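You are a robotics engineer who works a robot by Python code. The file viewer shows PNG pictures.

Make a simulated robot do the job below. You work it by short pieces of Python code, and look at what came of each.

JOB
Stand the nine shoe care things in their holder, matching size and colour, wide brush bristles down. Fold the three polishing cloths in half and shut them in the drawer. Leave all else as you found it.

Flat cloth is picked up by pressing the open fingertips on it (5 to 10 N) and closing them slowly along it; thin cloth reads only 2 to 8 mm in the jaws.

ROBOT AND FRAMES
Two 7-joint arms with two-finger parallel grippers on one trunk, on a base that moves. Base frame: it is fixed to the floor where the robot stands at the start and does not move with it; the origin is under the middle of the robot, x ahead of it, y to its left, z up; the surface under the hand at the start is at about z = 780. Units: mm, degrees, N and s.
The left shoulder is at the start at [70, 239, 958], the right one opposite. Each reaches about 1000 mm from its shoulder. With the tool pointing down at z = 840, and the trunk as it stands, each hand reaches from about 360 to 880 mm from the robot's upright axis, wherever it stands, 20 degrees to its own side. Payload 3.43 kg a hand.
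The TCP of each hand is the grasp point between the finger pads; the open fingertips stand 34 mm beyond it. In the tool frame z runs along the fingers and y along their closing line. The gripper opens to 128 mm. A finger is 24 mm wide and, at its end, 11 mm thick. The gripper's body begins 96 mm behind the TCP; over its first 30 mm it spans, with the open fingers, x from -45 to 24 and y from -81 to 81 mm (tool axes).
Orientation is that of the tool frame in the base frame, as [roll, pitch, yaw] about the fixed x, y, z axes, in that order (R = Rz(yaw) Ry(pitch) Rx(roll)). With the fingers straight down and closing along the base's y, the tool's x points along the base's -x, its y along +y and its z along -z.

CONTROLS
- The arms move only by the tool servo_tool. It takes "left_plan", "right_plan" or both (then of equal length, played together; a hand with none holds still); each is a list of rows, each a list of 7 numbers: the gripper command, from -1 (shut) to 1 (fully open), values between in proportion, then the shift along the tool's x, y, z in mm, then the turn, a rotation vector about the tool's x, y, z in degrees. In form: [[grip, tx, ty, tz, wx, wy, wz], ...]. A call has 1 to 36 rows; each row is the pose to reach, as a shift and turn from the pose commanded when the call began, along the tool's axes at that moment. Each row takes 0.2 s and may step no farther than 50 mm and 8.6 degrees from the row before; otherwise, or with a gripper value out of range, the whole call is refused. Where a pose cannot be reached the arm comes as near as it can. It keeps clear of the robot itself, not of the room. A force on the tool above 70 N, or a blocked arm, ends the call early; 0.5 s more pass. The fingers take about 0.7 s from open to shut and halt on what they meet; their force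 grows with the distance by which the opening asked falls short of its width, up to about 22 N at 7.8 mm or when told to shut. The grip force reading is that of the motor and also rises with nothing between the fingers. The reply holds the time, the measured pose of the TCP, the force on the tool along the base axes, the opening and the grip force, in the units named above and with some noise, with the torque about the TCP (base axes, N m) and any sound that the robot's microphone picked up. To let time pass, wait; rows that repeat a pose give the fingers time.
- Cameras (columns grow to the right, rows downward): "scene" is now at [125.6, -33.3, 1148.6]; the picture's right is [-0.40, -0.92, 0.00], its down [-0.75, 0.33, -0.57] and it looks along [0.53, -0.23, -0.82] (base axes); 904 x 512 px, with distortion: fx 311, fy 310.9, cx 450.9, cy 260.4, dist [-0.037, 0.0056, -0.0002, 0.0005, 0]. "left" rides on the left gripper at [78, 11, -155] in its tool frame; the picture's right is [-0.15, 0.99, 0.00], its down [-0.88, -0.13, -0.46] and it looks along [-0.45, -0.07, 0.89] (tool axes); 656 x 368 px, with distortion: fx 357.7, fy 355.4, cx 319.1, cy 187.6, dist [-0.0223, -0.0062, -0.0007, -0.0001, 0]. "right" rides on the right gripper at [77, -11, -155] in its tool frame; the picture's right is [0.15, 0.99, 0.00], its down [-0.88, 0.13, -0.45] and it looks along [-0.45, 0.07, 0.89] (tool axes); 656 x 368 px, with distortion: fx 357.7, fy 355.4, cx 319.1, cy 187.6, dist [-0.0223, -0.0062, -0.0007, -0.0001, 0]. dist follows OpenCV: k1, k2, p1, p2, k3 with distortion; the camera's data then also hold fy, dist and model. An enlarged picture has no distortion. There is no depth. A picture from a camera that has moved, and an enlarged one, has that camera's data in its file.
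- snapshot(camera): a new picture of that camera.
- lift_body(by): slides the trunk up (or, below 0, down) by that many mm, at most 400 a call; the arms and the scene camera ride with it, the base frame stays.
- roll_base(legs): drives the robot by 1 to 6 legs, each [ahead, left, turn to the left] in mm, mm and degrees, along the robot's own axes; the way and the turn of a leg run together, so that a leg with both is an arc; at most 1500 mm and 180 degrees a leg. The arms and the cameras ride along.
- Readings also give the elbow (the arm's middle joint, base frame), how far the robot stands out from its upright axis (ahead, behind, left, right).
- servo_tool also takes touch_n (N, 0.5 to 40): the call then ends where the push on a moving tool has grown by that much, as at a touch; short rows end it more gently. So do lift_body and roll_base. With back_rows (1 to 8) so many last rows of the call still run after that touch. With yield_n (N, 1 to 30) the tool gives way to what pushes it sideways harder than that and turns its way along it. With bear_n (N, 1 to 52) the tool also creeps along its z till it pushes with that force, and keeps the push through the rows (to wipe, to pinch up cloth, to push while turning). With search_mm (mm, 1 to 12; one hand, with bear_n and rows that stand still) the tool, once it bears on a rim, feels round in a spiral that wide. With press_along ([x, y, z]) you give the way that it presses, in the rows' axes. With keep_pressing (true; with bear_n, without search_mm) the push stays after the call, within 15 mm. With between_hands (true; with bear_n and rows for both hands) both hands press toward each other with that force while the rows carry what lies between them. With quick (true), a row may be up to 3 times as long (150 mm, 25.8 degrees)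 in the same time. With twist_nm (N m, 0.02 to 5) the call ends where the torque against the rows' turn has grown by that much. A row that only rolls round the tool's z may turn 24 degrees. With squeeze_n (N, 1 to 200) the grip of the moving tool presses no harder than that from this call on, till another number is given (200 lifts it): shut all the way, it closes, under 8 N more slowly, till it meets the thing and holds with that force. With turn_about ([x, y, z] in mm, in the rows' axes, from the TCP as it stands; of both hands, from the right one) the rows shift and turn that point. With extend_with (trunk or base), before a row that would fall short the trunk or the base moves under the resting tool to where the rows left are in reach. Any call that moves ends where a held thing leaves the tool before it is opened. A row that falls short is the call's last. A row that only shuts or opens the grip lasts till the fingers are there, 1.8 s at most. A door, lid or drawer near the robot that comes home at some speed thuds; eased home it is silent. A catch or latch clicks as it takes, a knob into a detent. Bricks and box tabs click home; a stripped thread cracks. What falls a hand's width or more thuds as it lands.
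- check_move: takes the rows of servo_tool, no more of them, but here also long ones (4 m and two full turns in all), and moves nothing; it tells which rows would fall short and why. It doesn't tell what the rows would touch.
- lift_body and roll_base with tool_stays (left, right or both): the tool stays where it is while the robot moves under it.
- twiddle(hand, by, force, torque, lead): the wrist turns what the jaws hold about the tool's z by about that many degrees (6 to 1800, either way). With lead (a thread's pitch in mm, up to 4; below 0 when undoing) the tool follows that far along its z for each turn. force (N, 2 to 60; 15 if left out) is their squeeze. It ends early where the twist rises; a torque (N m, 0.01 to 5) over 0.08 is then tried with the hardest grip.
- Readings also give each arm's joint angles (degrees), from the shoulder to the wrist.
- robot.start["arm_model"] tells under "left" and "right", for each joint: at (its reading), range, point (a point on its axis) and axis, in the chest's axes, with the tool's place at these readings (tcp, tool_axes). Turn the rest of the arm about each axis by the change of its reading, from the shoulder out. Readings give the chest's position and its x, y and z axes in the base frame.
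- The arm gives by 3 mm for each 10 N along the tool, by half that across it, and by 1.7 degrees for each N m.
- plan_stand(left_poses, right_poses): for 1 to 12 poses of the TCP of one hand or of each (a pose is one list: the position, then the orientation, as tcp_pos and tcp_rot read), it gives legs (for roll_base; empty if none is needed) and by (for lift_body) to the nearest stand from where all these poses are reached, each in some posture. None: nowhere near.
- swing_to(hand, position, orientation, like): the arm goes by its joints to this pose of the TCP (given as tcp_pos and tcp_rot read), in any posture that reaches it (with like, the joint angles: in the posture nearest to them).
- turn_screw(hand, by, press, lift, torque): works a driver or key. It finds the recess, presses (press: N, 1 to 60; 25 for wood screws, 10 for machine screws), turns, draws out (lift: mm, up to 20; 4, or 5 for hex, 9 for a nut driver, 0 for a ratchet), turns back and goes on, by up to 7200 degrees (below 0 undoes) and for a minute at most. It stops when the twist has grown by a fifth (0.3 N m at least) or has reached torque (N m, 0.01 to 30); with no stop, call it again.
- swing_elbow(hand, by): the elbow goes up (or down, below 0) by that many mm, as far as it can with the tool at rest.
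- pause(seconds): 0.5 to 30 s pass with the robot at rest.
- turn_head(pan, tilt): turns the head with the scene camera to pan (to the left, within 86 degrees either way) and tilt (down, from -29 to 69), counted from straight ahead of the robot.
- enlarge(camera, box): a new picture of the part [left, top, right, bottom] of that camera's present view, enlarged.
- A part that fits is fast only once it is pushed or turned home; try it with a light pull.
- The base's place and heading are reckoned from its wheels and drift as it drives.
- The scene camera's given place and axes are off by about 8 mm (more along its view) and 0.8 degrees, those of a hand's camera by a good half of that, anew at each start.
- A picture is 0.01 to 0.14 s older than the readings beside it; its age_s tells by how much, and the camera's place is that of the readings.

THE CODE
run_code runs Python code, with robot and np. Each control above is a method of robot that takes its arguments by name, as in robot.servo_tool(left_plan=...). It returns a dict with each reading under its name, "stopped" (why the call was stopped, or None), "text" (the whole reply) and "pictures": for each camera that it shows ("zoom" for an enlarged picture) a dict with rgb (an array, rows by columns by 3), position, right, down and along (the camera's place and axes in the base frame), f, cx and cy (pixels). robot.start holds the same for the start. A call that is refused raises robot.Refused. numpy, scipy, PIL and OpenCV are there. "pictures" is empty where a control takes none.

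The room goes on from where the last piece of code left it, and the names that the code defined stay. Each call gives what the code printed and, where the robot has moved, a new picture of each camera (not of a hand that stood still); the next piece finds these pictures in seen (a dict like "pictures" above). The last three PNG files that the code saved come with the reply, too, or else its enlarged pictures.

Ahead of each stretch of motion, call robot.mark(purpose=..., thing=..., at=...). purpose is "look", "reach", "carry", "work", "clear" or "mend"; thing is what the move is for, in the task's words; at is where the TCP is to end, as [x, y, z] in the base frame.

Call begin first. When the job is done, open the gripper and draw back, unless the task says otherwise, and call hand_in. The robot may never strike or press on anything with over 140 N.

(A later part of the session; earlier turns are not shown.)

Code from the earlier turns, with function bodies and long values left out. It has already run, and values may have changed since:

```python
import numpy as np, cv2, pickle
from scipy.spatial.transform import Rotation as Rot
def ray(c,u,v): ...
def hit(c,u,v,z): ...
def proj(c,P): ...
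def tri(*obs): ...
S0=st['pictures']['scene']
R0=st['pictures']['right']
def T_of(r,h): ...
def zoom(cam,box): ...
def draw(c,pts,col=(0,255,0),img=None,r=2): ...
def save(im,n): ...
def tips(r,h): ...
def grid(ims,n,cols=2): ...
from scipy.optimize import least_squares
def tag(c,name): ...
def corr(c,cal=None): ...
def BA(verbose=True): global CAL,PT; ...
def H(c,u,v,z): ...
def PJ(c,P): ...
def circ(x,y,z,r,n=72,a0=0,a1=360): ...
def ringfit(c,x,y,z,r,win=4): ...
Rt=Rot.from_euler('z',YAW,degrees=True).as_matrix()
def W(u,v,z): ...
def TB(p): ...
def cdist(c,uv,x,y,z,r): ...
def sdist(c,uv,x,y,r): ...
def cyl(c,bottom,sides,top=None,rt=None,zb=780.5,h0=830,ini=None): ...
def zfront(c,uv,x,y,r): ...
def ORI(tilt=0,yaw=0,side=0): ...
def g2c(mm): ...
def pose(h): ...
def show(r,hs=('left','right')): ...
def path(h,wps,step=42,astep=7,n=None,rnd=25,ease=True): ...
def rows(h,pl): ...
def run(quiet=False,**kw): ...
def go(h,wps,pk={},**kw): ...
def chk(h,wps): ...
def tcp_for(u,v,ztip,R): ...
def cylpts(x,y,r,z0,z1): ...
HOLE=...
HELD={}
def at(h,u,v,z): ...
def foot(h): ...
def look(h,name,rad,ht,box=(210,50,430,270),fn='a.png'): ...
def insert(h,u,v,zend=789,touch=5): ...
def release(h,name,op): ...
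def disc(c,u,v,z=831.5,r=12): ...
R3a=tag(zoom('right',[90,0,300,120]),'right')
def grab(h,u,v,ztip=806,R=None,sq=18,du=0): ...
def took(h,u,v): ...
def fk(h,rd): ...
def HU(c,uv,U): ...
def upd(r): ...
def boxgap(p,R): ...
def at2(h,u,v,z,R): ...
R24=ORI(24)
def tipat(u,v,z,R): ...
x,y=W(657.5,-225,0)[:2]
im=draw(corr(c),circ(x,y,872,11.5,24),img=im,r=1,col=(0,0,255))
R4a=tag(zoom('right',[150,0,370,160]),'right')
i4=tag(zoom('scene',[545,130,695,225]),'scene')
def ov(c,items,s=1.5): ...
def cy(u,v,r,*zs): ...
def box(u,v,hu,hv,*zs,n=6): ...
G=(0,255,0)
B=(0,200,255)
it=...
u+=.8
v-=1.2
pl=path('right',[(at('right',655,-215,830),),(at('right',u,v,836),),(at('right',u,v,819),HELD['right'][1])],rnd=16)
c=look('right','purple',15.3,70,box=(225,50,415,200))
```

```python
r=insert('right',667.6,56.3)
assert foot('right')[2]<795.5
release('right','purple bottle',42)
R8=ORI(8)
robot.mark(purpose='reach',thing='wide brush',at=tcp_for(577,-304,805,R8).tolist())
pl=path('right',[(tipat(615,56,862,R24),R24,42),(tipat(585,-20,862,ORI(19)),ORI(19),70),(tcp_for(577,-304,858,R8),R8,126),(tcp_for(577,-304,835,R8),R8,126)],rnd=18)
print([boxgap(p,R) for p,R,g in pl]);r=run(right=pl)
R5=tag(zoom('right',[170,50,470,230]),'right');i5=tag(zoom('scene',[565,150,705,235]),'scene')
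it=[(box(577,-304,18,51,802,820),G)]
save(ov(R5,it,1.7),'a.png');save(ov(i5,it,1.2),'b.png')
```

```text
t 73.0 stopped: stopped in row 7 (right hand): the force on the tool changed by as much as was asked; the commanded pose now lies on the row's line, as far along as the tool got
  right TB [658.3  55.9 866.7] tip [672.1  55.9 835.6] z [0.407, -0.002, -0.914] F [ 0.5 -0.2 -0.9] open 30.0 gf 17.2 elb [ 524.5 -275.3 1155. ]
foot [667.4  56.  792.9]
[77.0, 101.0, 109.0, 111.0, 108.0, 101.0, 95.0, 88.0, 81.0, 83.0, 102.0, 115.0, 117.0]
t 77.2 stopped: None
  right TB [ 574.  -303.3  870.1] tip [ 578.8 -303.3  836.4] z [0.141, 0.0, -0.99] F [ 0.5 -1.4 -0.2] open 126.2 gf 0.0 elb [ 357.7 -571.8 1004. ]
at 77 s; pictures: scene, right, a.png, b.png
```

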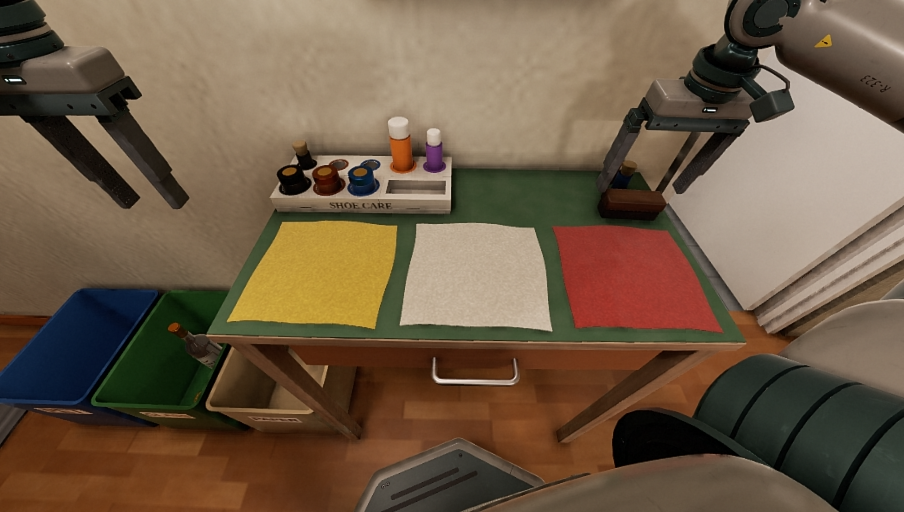

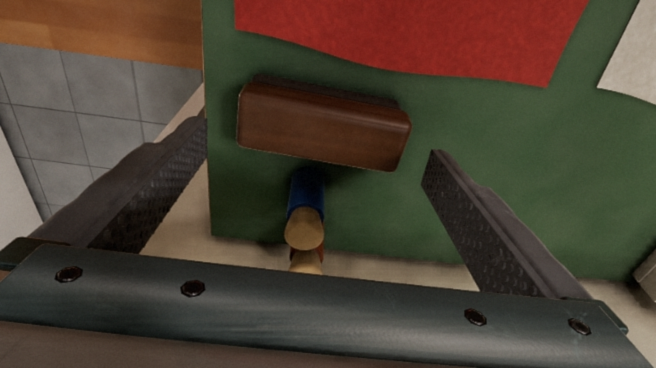

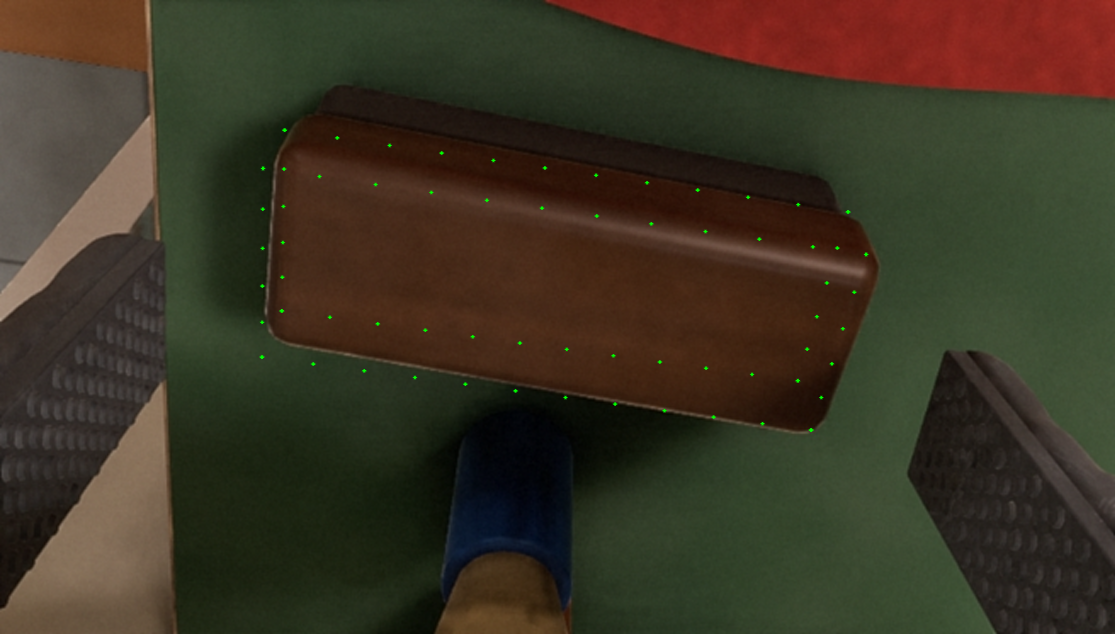

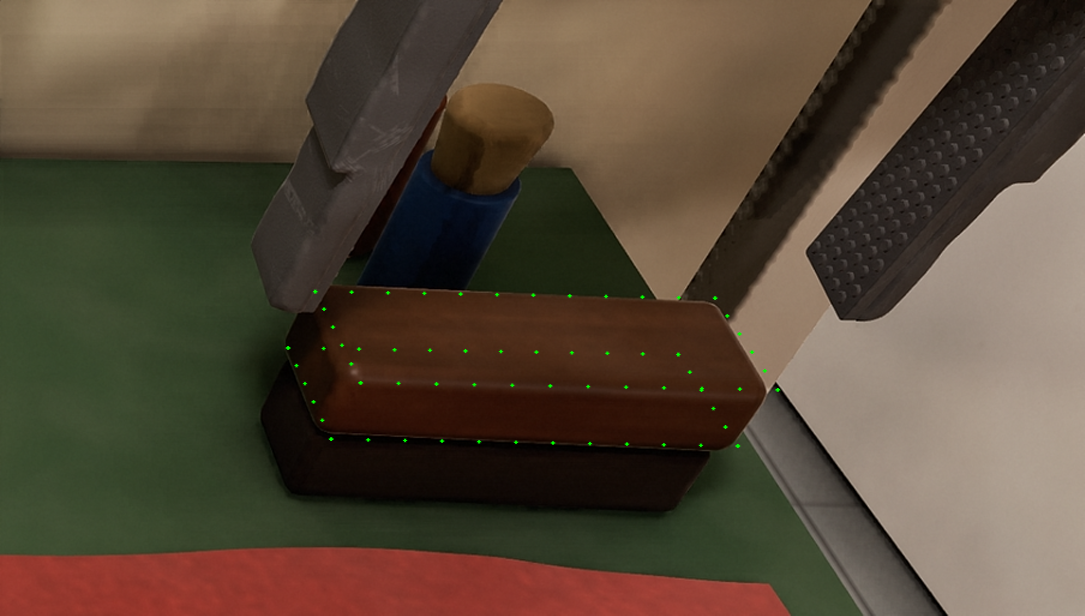

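```python
sil=[(R5,1.7,[(340,118),(560,158),(800,201),(873,275),(850,350),(828,415),(760,426),(540,389),(310,349),(267,300),(273,200),(286,138),(866,235)]),
(i5,1.2,[(360,287),(520,294),(690,301),(740,340),(750,418),(690,449),(520,441),(350,434),(300,383)]),
(R3a,1.5,[(200,49),(480,106),(760,165),(813,330),(700,421),(450,372),(190,325),(110,200)]),
(i4,1.4,[(540,450),(720,457),(900,465),(955,510),(958,596),(900,618),(720,610),(540,601),(495,558),(490,478)])]
def sdf_min(c,uv,q):
    o,d=ray(corr(c),*uv);o=TB(o);d=TB(d);t0=(811-o[2])/d[2];X=o+np.linspace(t0-70,t0+70,561)[:,None]*d-[q[0],q[1],q[3]]
    X=X@Rot.from_euler('z',q[2],degrees=True).as_matrix();a=np.abs(X)-(q[4:7]-q[7])
    return (np.linalg.norm(np.maximum(a,0),axis=1)+np.minimum(a.max(1),0)-q[7]).min()
s=least_squares(lambda q:[sdf_min(c_,((x+.5)/k-.5,(y+.5)/k-.5),q)*(1 if c_['cam']=='right' else .5) for c_,k,l in sil for x,y in l],[577,-304,-2,811,18,51,9,4],loss='soft_l1',f_scale=.5,diff_step=1e-4)
print(s.x.round(2).tolist(),s.fun.round(1));BR=s.x
```

```text
[575.02, -302.03, -2.45, 812.53, 18.94, 51.91, 10.9, 4.98] [ 0.2  0.4  0.7 -0.8 -0.   0.3  0.1  0.2  0.1 -0.  -0.1  0.1 -0.   0.  -0.   0.  -0.2 -0.6 -0.1 -0.2 -0.1  0.2 -0.  -0.1 -0.4 -0.1  0.  -0.3 -0.1  0.9 -0.1
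 -0.  -0.1 -0.1 -0.3 -0.2 -0.2 -0.3  0.3  0.4]
at 77 s; pictures: none, as the robot has not moved
```

```python
Rb=ORI(8,-2.4)
grab('right',575,-302,806,R=Rb,sq=20)
o,R=HELD['right'];HELD['right']=(o,Rot.from_euler('z',2.4,degrees=True).as_matrix()@R)
u,v=HOLE['brush'];u+=1.0;v-=1.2
robot.mark(purpose='carry',thing='wide brush',at=at('right',u,v,791).tolist())
pl=path('right',[(at('right',574,-295,830),),(at('right',u-3,v-8,836),HELD['right'][1]),(at('right',u,v,819),HELD['right'][1])],rnd=16)
print([boxgap(p,R) for p,R,g in pl]);r=run(right=pl);f=foot('right');print(f)
R6=tag(zoom('right',[170,50,470,230]),'right');i6=tag(zoom('scene',[345,135,485,220]),'scene')
it=[(box(f[0],f[1],18.9,51.9,f[2]+22,f[2]+43),G),(box(u,v,20,53.2,813),(255,0,0)),(box(f[0],f[1],16,48,f[2]),B)]
save(ov(R6,it,1.7),'a.png');save(ov(i6,it,1.2),'b.png')
```

```text
t 79.1 stopped: None
  right TB [ 571.7 -302.   841.6] tip [ 576.3 -302.1  807.9] z [0.136, -0.004, -0.991] F [ 0.  -0.3  0.7] open 103.2 gf 21.7 elb [ 355.6 -574.7  994. ]
offset [ 5.1 -0.1 61.5]
[115.0, 104.0, 78.0, 61.0, 58.0, 56.0, 53.0, 51.0, 48.0, 46.0, 43.0, 42.0, 41.0]
t 83.0 stopped: None
  right TB [597.1  85.8 879.6] tip [601.7  85.7 845.9] z [0.136, -0.002, -0.991] F [ 0.1 -0.4 -0.9] open 103.2 gf 22.1 elb [ 523.  -249.1 1164. ]
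[600.4  85.6 818. ]
at 83 s; pictures: scene, right, a.png, b.png
```

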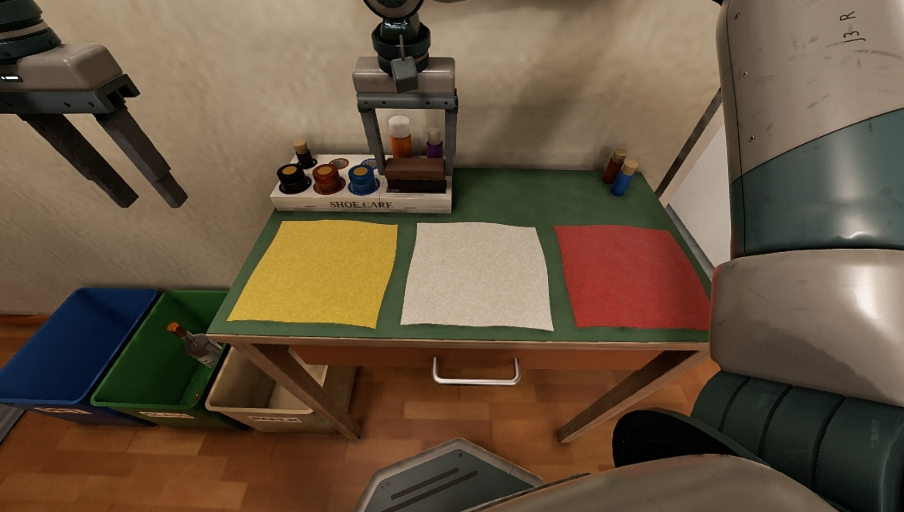

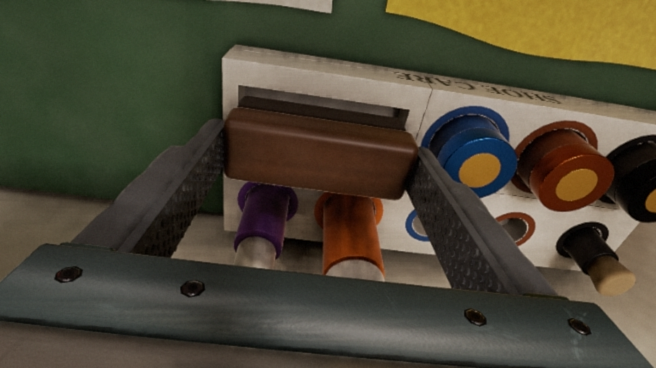

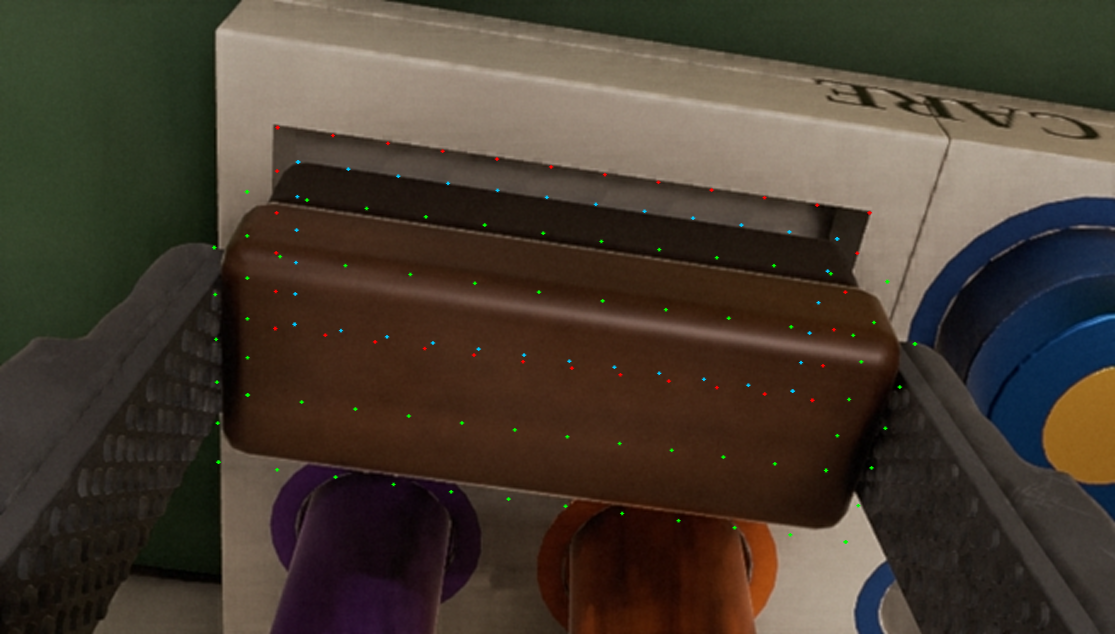

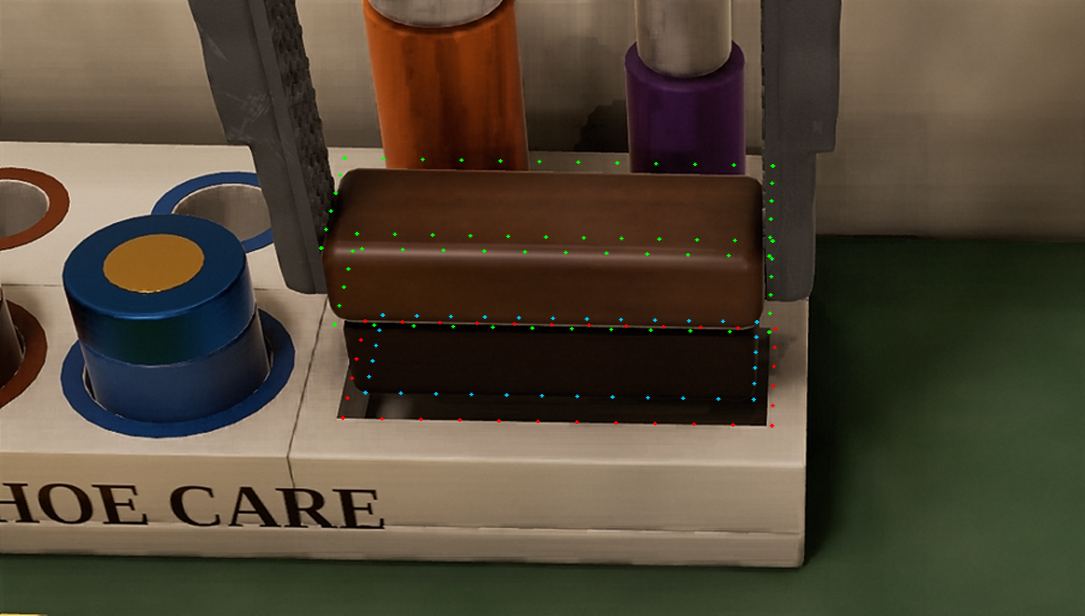

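```python
r=insert('right',600.2,85.8)
assert foot('right')[2]<795.5
release('right','wide brush',111)
robot.mark(purpose='reach',thing='blue dauber brush',at=tcp_for(637.2,-305.4,805,R24).tolist())
p,R=pose('right')
pl=path('right',[(p+W(-8,0,40),ORI(11),111),(tcp_for(590,-20,862,ORI(16)),ORI(16),90),(tcp_for(625,-305.4,862,R24),R24,44),(tcp_for(637.2,-305.4,846,R24),R24,44)],rnd=15)
print([boxgap(p,R) for p,R,g in pl]);r=run(right=pl)
c=tag(zoom('right',[220,50,430,220]),'right');save(ov(c,[(cy(637.2,-305.4,13,780,827,845.5),G),(cy(677.1,-299.4,13,780,827,845.5),B)]),'a.png')
```

```text
t 85.2 stopped: stopped in row 7 (right hand): the force on the tool changed by as much as was asked; the commanded pose now lies on the row's line, as far along as the tool got
  right TB [596.8  85.  854.9] tip [601.4  85.2 821.2] z [0.136, 0.006, -0.991] F [ 0.7 -0.6 -1.2] open 103.2 gf 21.8 elb [ 530.  -250.7 1151. ]
foot [600.1  85.3 793.3]
[53.0, 65.0, 76.0, 86.0, 89.0, 90.0, 90.0, 91.0, 91.0, 98.0, 119.0, 132.0, 130.0]
t 89.6 stopped: None
  right TB [ 626.6 -304.7  882.1] tip [ 640.5 -304.7  851.1] z [0.41, -0.001, -0.912] F [-0.1 -0.  -0.8] open 44.0 gf 0.0 elb [ 351.9 -576.2  996. ]
at 90 s; pictures: scene, right, a.png
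```

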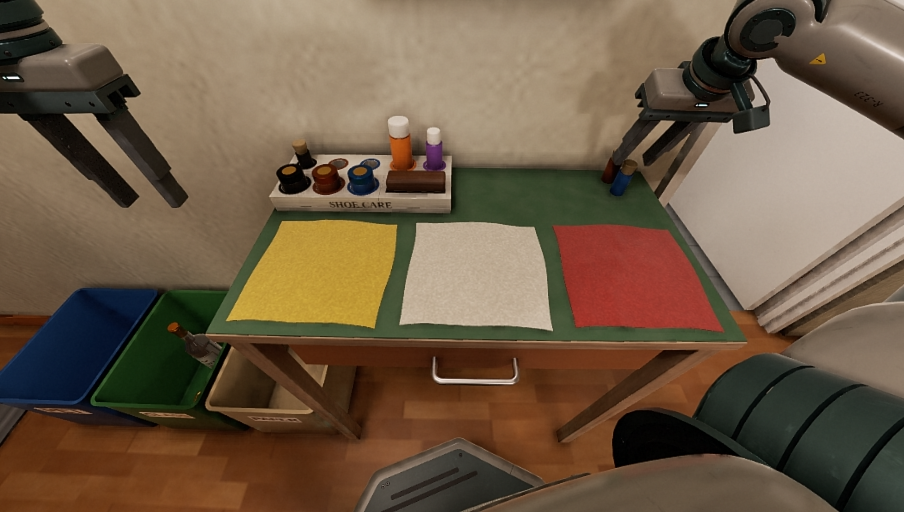

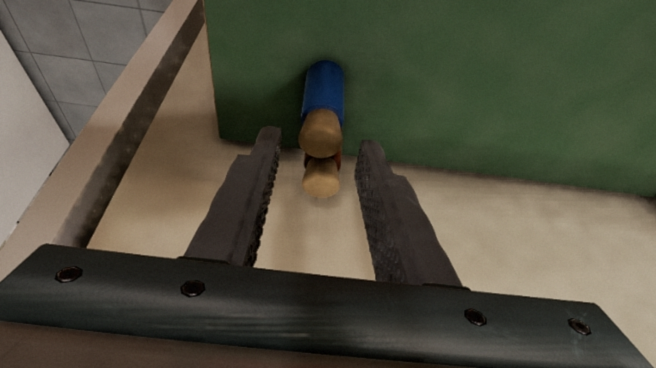

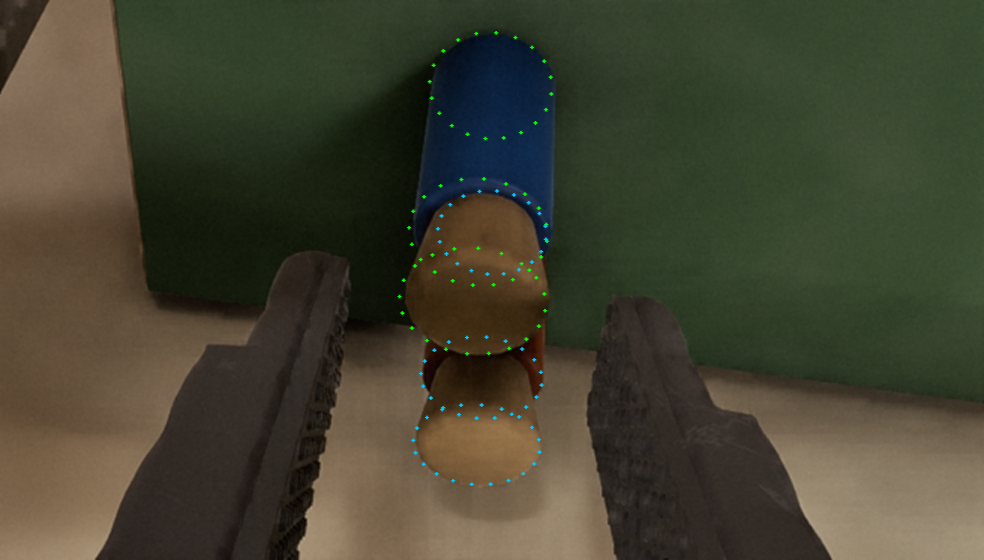

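```python
grab('right',637.0,-304.7,804.5,R=R24)
u,v=HOLE['Dblue'];u+=1.0;v-=1.4
robot.mark(purpose='carry',thing='blue dauber brush',at=at('right',u,v,791).tolist())
pl=path('right',[(at('right',630,-298,825),),(at('right',600,-10,864),),(at('right',605,v,864),),(at('right',u,v,858),),(at('right',u,v,819),HELD['right'][1])],rnd=20,step=38)
print([boxgap(p,R) for p,R,g in pl]);assert min(boxgap(p,R) for p,R,g in pl)>20
r=run(right=pl);print(foot('right'))
c=look('right','Dblue',13,66,box=(225,60,415,210))
```

```text
t 91.8 stopped: None
  right TB [ 628.  -304.8  840.7] tip [ 641.9 -304.7  809.7] z [0.408, 0.001, -0.913] F [ 0.5 -1.1 -0.6] open 24.8 gf 17.1 elb [ 347.  -580.2  981. ]
offset [16.6 -0.1 59.1]
[138.0, 126.0, 107.0, 97.0, 97.0, 99.0, 100.0, 102.0, 103.0, 104.0, 104.0, 103.0, 102.0, 101.0, 99.0, 76.0, 51.0, 56.0, 61.0]
t 96.8 stopped: None
  right TB [658.  182.  878.7] tip [671.8 182.  847.6] z [0.407, -0.001, -0.914] F [ 0.5 -0.7 -1.6] open 24.8 gf 17.2 elb [ 524.9 -150.9 1162. ]
[666.8 181.9 818. ]
ring [669.2 182.  813. ] 20.4 54
at 97 s; pictures: scene, right, a.png
```

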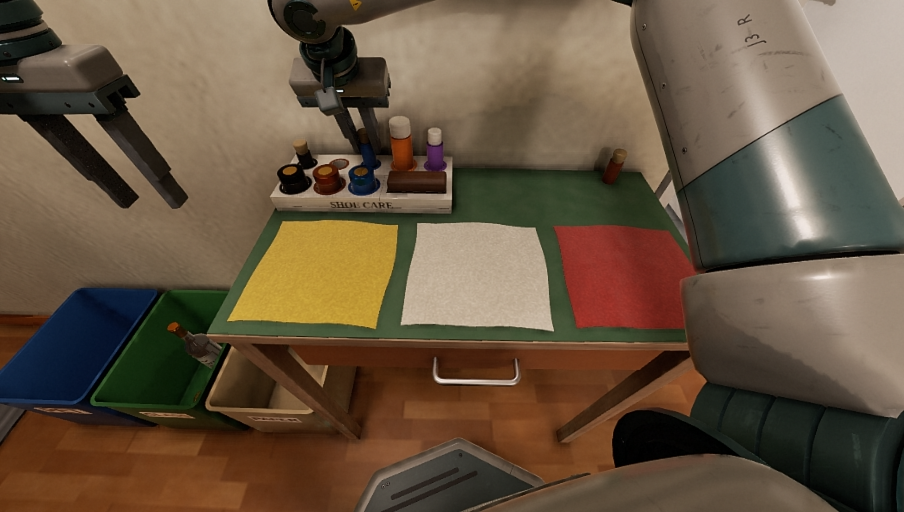

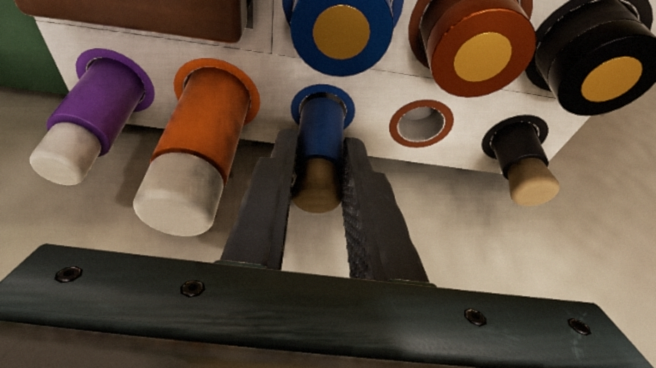

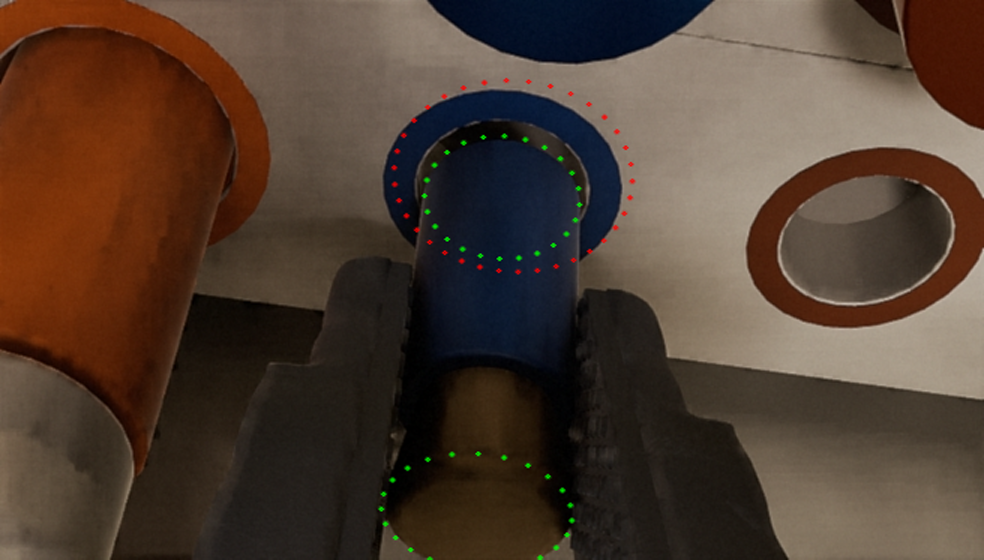

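```python
r=insert('right',667.6,182.0)
assert foot('right')[2]<795.5
release('right','blue dauber brush',40)
robot.mark(purpose='reach',thing='brown dauber brush',at=tcp_for(677,-299,805,R24).tolist())
pl=path('right',[(tipat(655,182,866,R24),R24,40),(tipat(608,175,868,R24),R24,40),(tipat(608,0,868,R24),R24,44),(tcp_for(665,-299,858,R24),R24,44),(tcp_for(677,-299,846,R24),R24,44)],rnd=20,step=38)
print([boxgap(p,R) for p,R,g in pl]);r=run(right=pl)
c=tag(zoom('right',[220,50,430,220]),'right');save(ov(c,[(cy(677.1,-299,13,780,827,845.5),G)]),'a.png')
```

```text
t 99.0 stopped: stopped in row 7 (right hand): the force on the tool changed by as much as was asked; the commanded pose now lies on the row's line, as far along as the tool got
  right TB [659.1 182.3 854. ] tip [673.  182.3 822.9] z [0.407, -0.001, -0.914] F [-0.2 -0.8 -1.5] open 24.8 gf 17.2 elb [ 531.5 -148.4 1149. ]
foot [668.  182.2 793.3]
[70.0, 75.0, 102.0, 112.0, 112.0, 112.0, 112.0, 111.0, 106.0, 100.0, 93.0, 87.0, 80.0, 74.0, 76.0, 93.0, 106.0, 104.0]
t 104.3 stopped: None
  right TB [ 668.8 -299.3  880.2] tip [ 682.6 -299.2  849.1] z [0.407, 0.003, -0.914] F [-0.1 -1.  -1.7] open 42.9 gf 0.1 elb [ 371.2 -562.3 1017. ]
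at 104 s; pictures: scene, right, a.png
```

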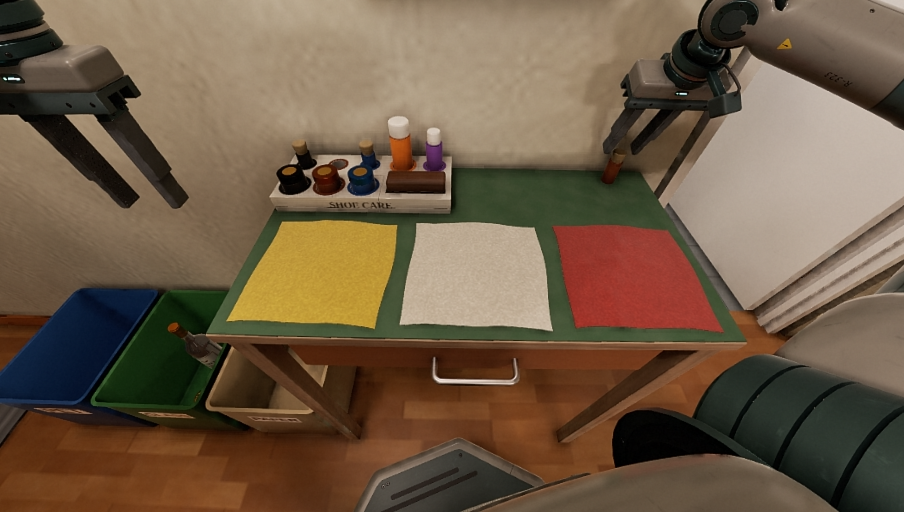

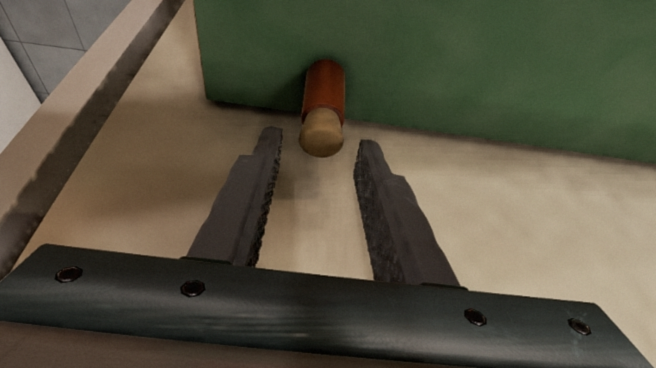

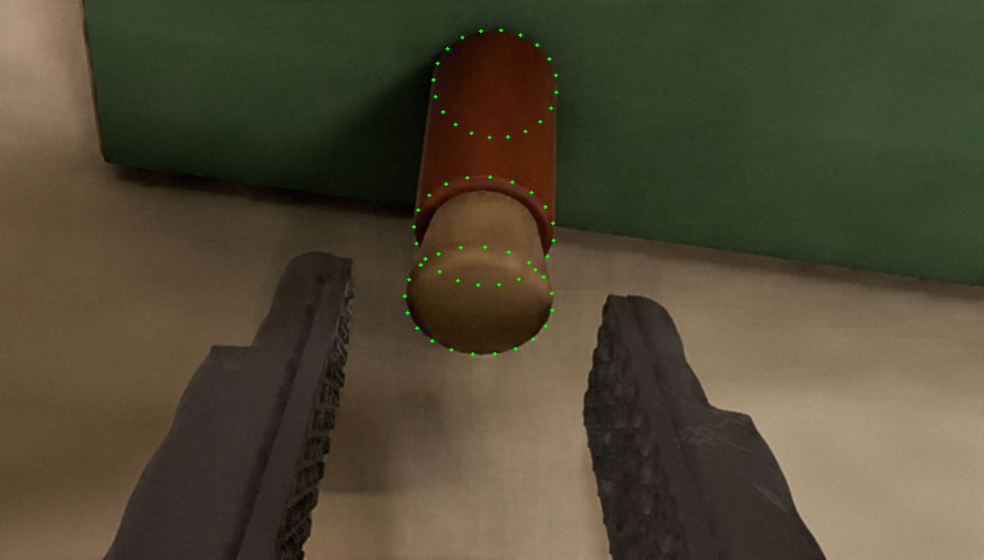

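```python
grab('right',677.1,-299,804.5,R=R24)
u,v=HOLE['Dbrown'];u+=1.3;v-=1.4
robot.mark(purpose='carry',thing='brown dauber brush',at=at('right',u,v,791).tolist())
pl=path('right',[(at('right',665,-290,825),),(at('right',603,-10,864),),(at('right',606,v,864),),(at('right',u,v,858),),(at('right',u,v,819),HELD['right'][1])],rnd=20,step=38)
assert min(boxgap(p,R) for p,R,g in pl)>20
r=run(right=pl);print(foot('right'))
c=look('right','Dbrown',13,66,box=(225,60,415,210))
```

```text
t 106.9 stopped: None
  right TB [ 667.3 -298.8  840.6] tip [ 681.2 -298.8  809.6] z [0.408, -0.001, -0.913] F [ 0.   0.4 -0.6] open 24.8 gf 17.2 elb [ 368.5 -566.6 1002. ]
offset [15.8  0.1 59.3]
t 112.1 stopped: None
  right TB [658.6 244.5 879.9] tip [672.6 244.4 848.9] z [0.41, -0.002, -0.912] F [ 0.2 -0.6 -1.8] open 24.8 gf 17.8 elb [ 517.4  -89.5 1152. ]
[668.5 244.4 819.3]
ring [669.7 244.9 813. ] 20.4 55
at 112 s; pictures: scene, right, a.png
```

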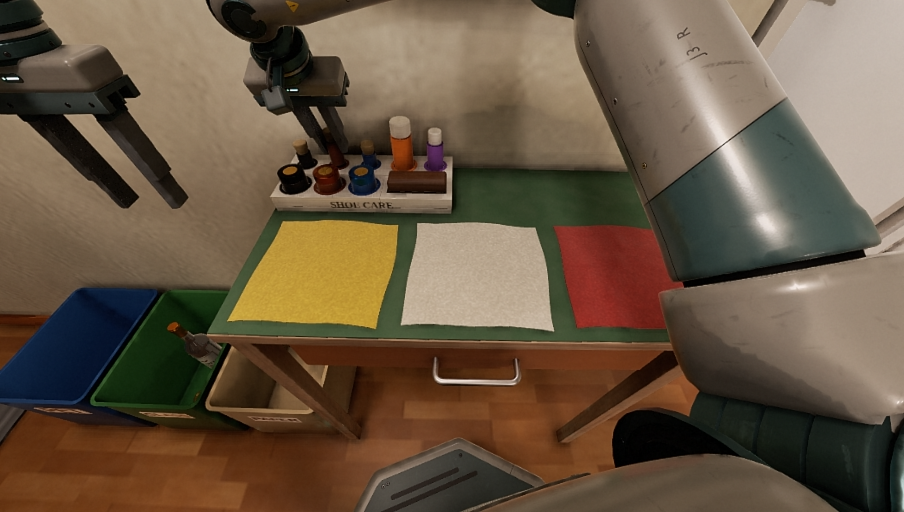

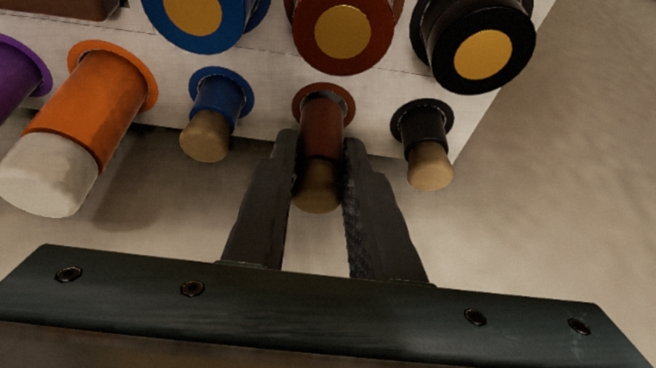

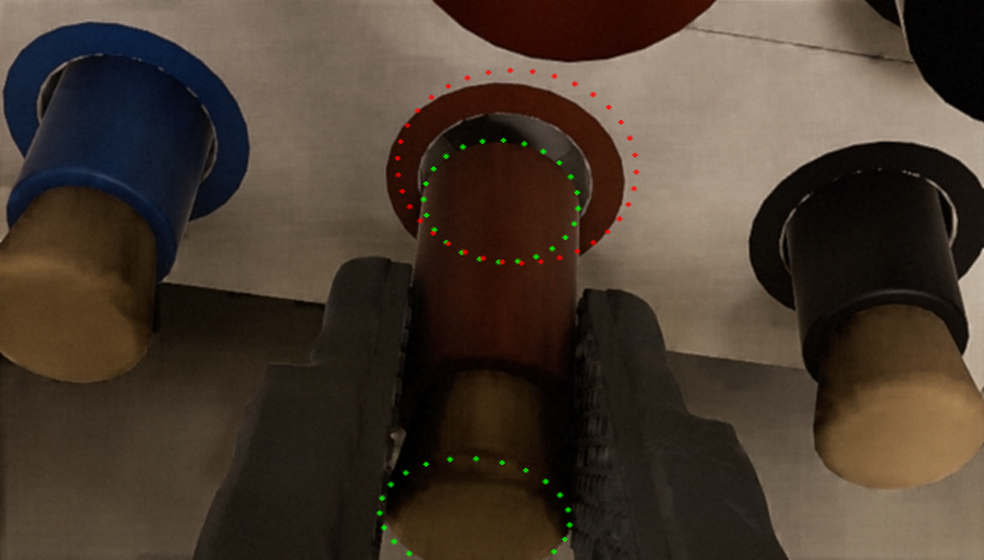

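```python
r=insert('right',668.2,244.9)
d1=tag(zoom('scene',[270,320,690,470]),'scene');save(d1['rgb'],'a.png')
S5=tag(robot.snapshot(camera='scene')['pictures']['scene'],'scene')
save(cv2.resize(R0['rgb'][0:120,480:656],None,fx=5,fy=5,interpolation=cv2.INTER_CUBIC),'b.png')
save(cv2.resize(S0['rgb'][290:400,270:660],None,fx=3,fy=3,interpolation=cv2.INTER_CUBIC),'c.png')
```

```text
t 114.4 stopped: stopped in row 7 (right hand): the force on the tool changed by as much as was asked; the commanded pose now lies on the row's line, as far along as the tool got
  right TB [659.2 245.6 853.9] tip [673.1 245.6 822.9] z [0.41, -0.002, -0.912] F [ 0.3 -1.2 -1.7] open 24.8 gf 17.6 elb [ 522.3  -85.5 1142. ]
foot [669.1 245.6 793.3]
at 114 s; pictures: scene, right, a.png, b.png, c.png
```

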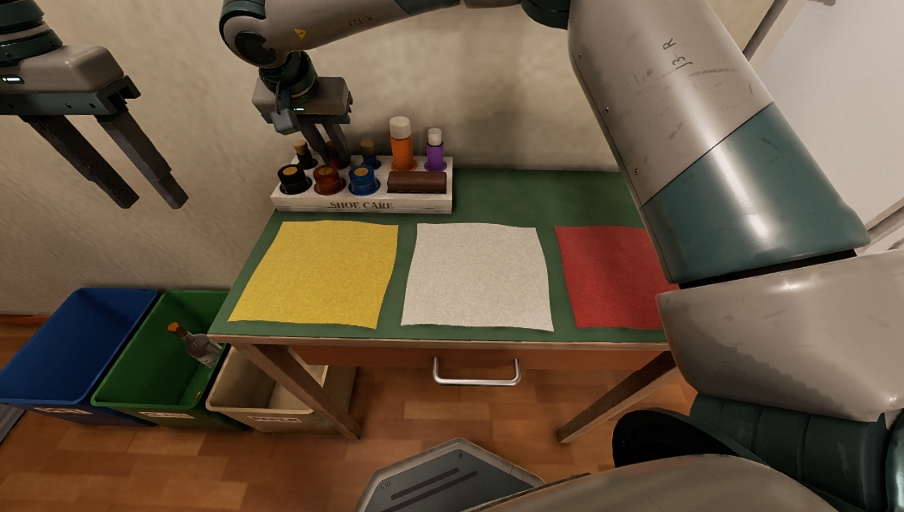

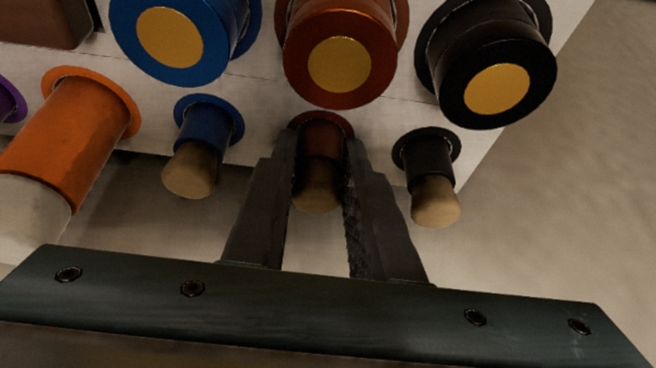

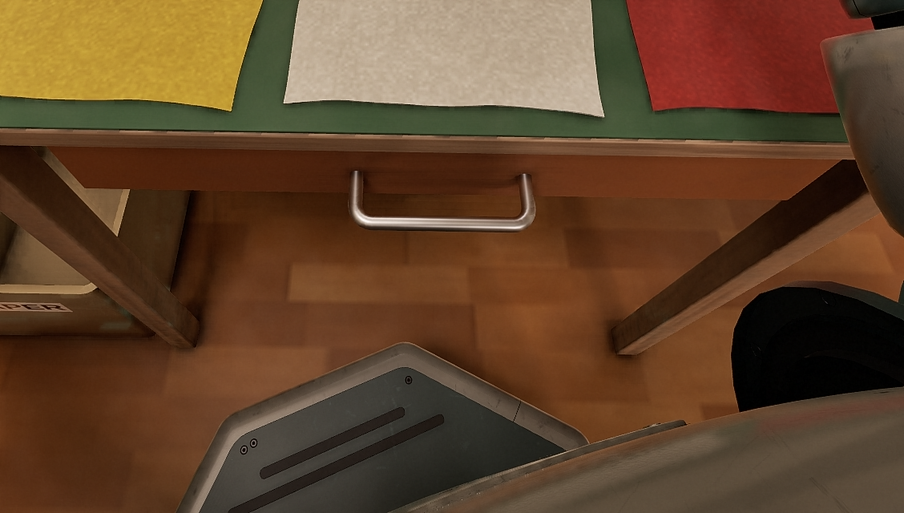

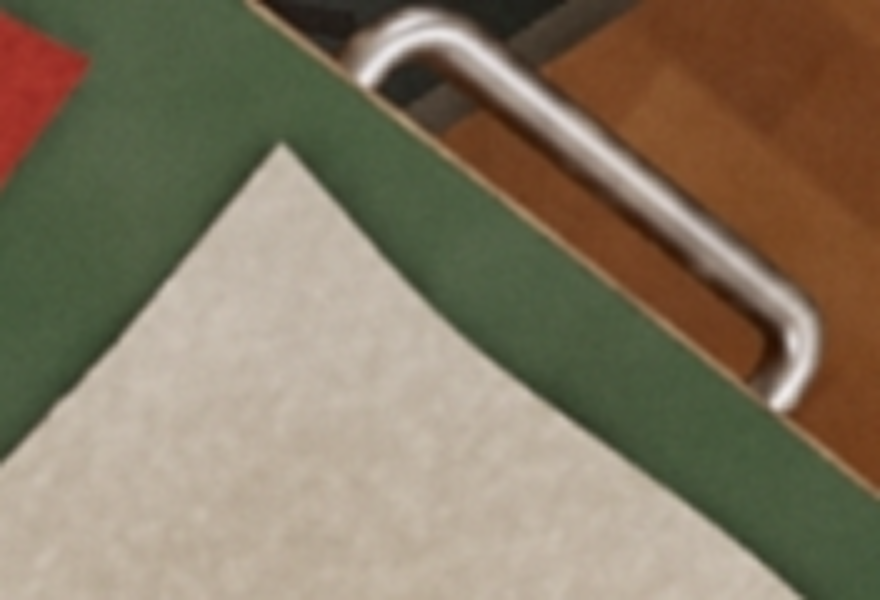

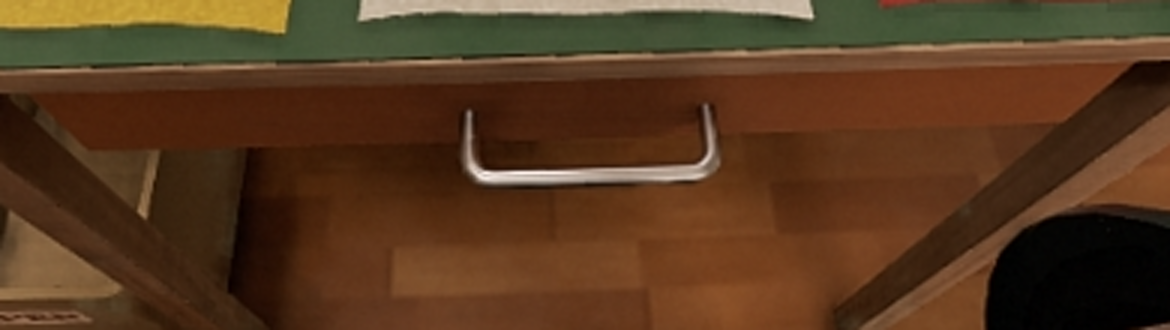

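```python
hl=tri((corr(d1),361,220),(corr(R0),480+803/5-.5,322/5-.5));hr=tri((corr(d1),524,223),(corr(R0),480+425/5-.5,25/5-.5))
print(TB(hl[0]),hl[1],TB(hr[0]),hr[1]);zh=(hl[0][2]+hr[0][2])/2
print('bar',TB(H(d1,442,224,zh)),'posts',TB(H(d1,356,172,zh)),TB(H(d1,526,176,zh)))
U=TB(H(d1,356,172,zh))[0]
print('front low',HU(d1,(85,188),U),HU(d1,(780,200),U),'front top seen',HU(d1,(50,148),U),HU(d1,(400,153),U))
print('table edge',TB(H(d1,440,135,780)),HU(d1,(440,153),318),'legs',TB(H(d1,193,349,0)),TB(H(d1,618,354,0)),TB(H(d1,160,338,0)))
def topview(c,z,u0=280,u1=720,v0=-400,v1=370,s=1.5,Rm=None,off=None):
    uu=np.arange(u1,u0,-1/s);vv=np.arange(v1,v0,-1/s);V,Uu=np.meshgrid(vv,uu)
    P=np.stack([Uu.ravel(),V.ravel(),np.full(Uu.size,z)],1)@Rt.T+globals().get('T0',np.zeros(3));cc=corr(c);q=proj(cc,P).astype(np.float32)
    q[(P-cc['position'])@cc['along']<30]=-10
    im=cv2.remap(c['rgb'],q[:,0].reshape(V.shape),q[:,1].reshape(V.shape),cv2.INTER_CUBIC)
    o=im.copy()
    for u in range(int(np.ceil(u0/50)*50),int(u1),50):
        y=int((u1-u)*s);cv2.line(o,(0,y),(o.shape[1],y),(0,255,255),1);cv2.putText(im,str(u),(2,y-2),0,.4,(255,255,255),1);cv2.putText(o,str(u),(2,y-2),0,.4,(255,255,255),1)
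    for v in range(int(np.ceil(v0/50)*50),int(v1),50):
        x=int((v1-v)*s);cv2.line(o,(x,0),(x,o.shape[0]),(0,255,255),1);cv2.putText(im,str(v),(x+2,12),0,.4,(255,255,255),1);cv2.putText(o,str(v),(x+2,12),0,.4,(255,255,255),1)
    return cv2.addWeighted(im,.7,o,.3,0)
save(topview(S0,781),'a.png')
print(robot.plan_stand(left_poses=[list(W(450,320,815))+Rot.from_matrix(ORI(0)).as_euler('xyz',degrees=True).tolist()],right_poses=[list(W(450,-350,815))+Rot.from_matrix(ORI(0)).as_euler('xyz',degrees=True).tolist()])['text'])
```

```text
[287.2  38.7 709.6] [1.7387956184255333, 1.7387956184256739] [287.7 -71.8 710.8] [0.4961461745007422, 0.4961461745007411]
bar [286.7 -15.5 710.2] posts [322.2  44.7 710.2] [321.4 -77.  710.2]
front low [322.2 252.2 670.6] [ 322.2 -278.3  670.7] front top seen [322.2 251.3 741.9] [322.2  14.1 743.7]
table edge [318.4 -10.2 780. ] [318.  -12.1 754.1] legs [325.2 316.5   0. ] [ 328.1 -347.1    0. ] [339.5 371.3   0. ]
legs: []
by: 0.0
at 114 s; pictures: scene, a.png
```

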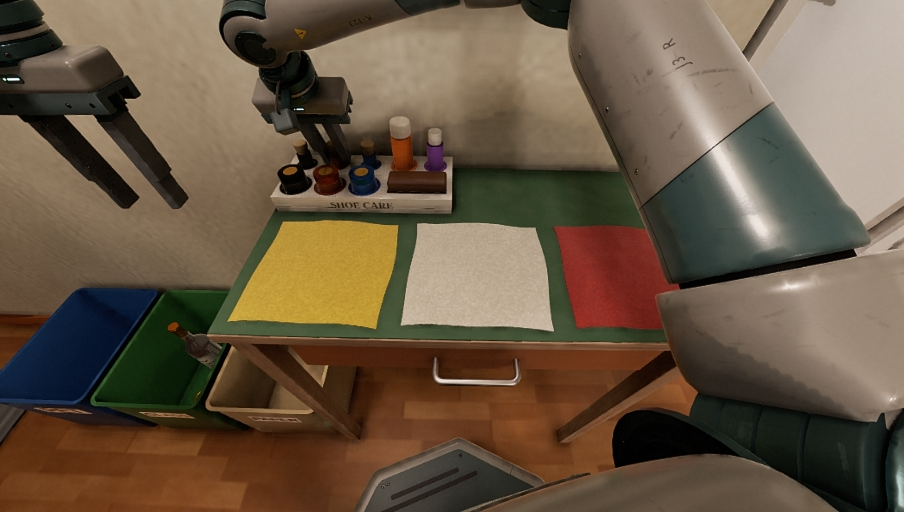

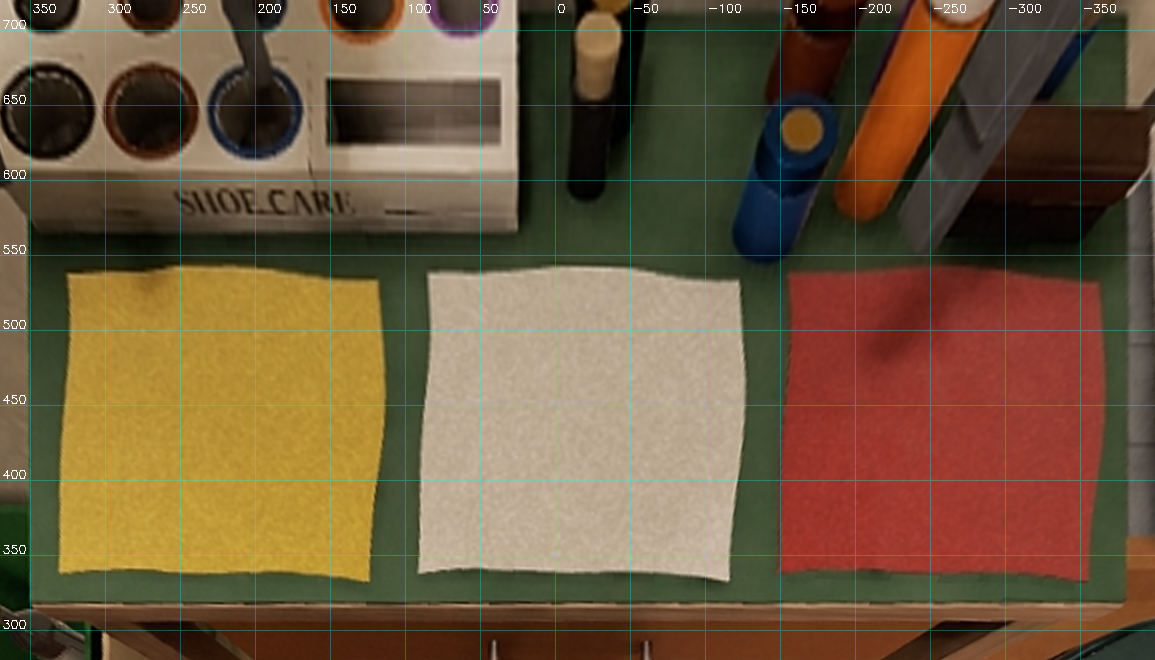

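```python
RL=ORI(0,-90);RR_=ORI(0,90)
def lean(R,a): # fingers pointing away from the robot by a degrees
    return Rt@Rot.from_euler('y',-a,degrees=True).as_matrix()@Rt.T@R
print((Rt.T@lean(RL,20)).round(2).tolist())
def vrows(h,ps,B,v0=-15):
    p0,R0_=pose(h);out=[]
    for (u,v,z),R in ps:
        Rv=Rt.T@R;p=np.array([u+B,v-v0,z])-34*Rv[:,2]
        out.append([0]+(R0_.T@(p-p0)).tolist()+np.degrees(Rot.from_matrix(R0_.T@Rv).as_rotvec()).tolist())
    return out
def short(t): return '\n'.join(l for l in t.split('\n') if l)[:900]
for B in (220,260):
    for name,vc,vd in (('yellow',222,110),('white',-18,-15),('red',-257,-140)):
        seq=[(438,vc,900,0),(438,vc,781,0),(438,vc,885,0),(280,vd,885,10),(280,vd,775,25),(150,vd,688,30),(130,vd,800,20)]
        L=[((u,v+85,z),lean(RL,a)) for u,v,z,a in seq];R_=[((u,v-85,z),lean(RR_,a)) for u,v,z,a in seq]
        L=[((438,350,900),ORI(0,-45))]+L;R_=[((438,-200,900),ORI(0,45))]+R_
        print(B,name,short(robot.check_move(left_plan=vrows('left',L,B),right_plan=vrows('right',R_,B))['text']))
    R_=[((438,-200,900),ORI(0,45)),((270,-30,800),lean(RR_,15)),((290,-30,695),lean(RR_,15)),((160,-30,695),lean(RR_,0)),((80,-30,695),lean(RR_,-10)),((30,-30,695),lean(RR_,-15))]
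    print(B,'handle',short(robot.check_move(right_plan=vrows('right',R_,B))['text']))
```

```text
[[-0.0, 0.94, 0.34], [1.0, 0.0, 0.0], [-0.0, 0.34, -0.94]]
220 yellow left hand would fall short: row 7, 8 (row 7: joint 4 at its end (1 is at the shoulder); short by 149.0 mm and 5.0 degrees; the last pose is in reach with the trunk moved by -150.0 mm; with extend_with the robot looks for a place from which the rows are in reach)
right hand would fall short: row 2, 3, 4, 5 (row 2: joint 6, 7 at its end (1 is at the shoulder); short by 288.0 mm and 39.0 degrees; another posture of the arm reaches the last pose; with extend_with the robot looks for a place from which the rows are in reach)
220 white left hand would fall short: row 7, 8 (row 7: joint 4 at its end (1 is at the shoulder); short by 109.0 mm and 4.0 degrees; the last pose is in reach with the trunk moved by -100.0 mm; with extend_with the robot looks for a place from which the rows are in reach)
right hand would fall short: row 2, 3, 4, 5, 7, 8 (row 2: joint 7 at its end (1 is at the shoulder); short by 92.0 mm and 43.0 degrees; the last pose is in reach with the trunk moved by -100.0 mm; with extend_with the robot looks for a place from which the rows are in reach)
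220 red left hand would fall short: row 2, 3, 4, 5 (row 2: the arm would meet the other arm; short by 46.0 mm and 4.0 degrees; another posture of the arm reaches the last pose; with extend_with the robot looks for a place from which the rows are in reach)
right hand would fall short: row 2, 3, 4, 5, 6, 7, 8 (row 2: joint 6, 7 at its end (1 is at the shoulder); short by 136.0 mm and 43.0 degrees; the last pose is in reach with the trunk moved by -150.0 mm; with extend_with the robot looks for a place from which the rows are in reach)
220 handle every row is in reach
260 yellow left hand would fall short: row 7, 8 (row 7: joint 4 at its end (1 is at the shoulder); short by 110.0 mm and 4.0 degrees; the last pose is in reach with the trunk moved by -150.0 mm; with extend_with the robot looks for a place from which the rows are in reach)
right hand would fall short: row 1, 2, 3, 4, 5, 6 (row 1: joint 7 at its end (1 is at the shoulder); short by 10.0 mm and 4.0 degrees; another posture of the arm reaches the last pose; with extend_with the robot looks for a place from which the rows are in reach)
260 white left hand would fall short: row 7, 8 (row 7: joint 4 at its end (1 is at the shoulder); short by 69.0 mm and 2.0 degrees; the last pose is in reach with the trunk moved by -50.0 mm; with extend_with the robot looks for a place from which the rows are in reach)
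right hand would fall short: row 1, 2, 3, 4, 5, 6, 7, 8 (row 1: joint 7 at its end (1 is at the shoulder); short by 10.0 mm and 4.0 degrees; the last pose is in reach with the trunk moved by -50.0 mm; with extend_with the robot looks for a place from which the rows are in reach)
260 red left hand would fall short: row 2, 3, 4, 5 (row 2: the arm would meet the other arm; short by 61.0 mm and 5.0 degrees; another posture of the arm reaches the last pose; with extend_with the robot looks for a place from which the rows are in reach)
right hand would fall short: row 1, 2, 3, 4, 5, 6, 7, 8 (row 1: joint 7 at its end (1 is at the shoulder); short by 10.0 mm and 4.0 degrees; the last pose is in reach with the trunk moved by -150.0 mm; with extend_with the robot looks for a place from which the rows are in reach)
260 handle right hand would fall short: row 1, 2 (row 1: joint 7 at its end (1 is at the shoulder); short by 10.0 mm and 4.0 degrees; another posture of the arm reaches the last pose; with extend_with the robot looks for a place from which the rows are in reach)
at 114 s; pictures: scene
```

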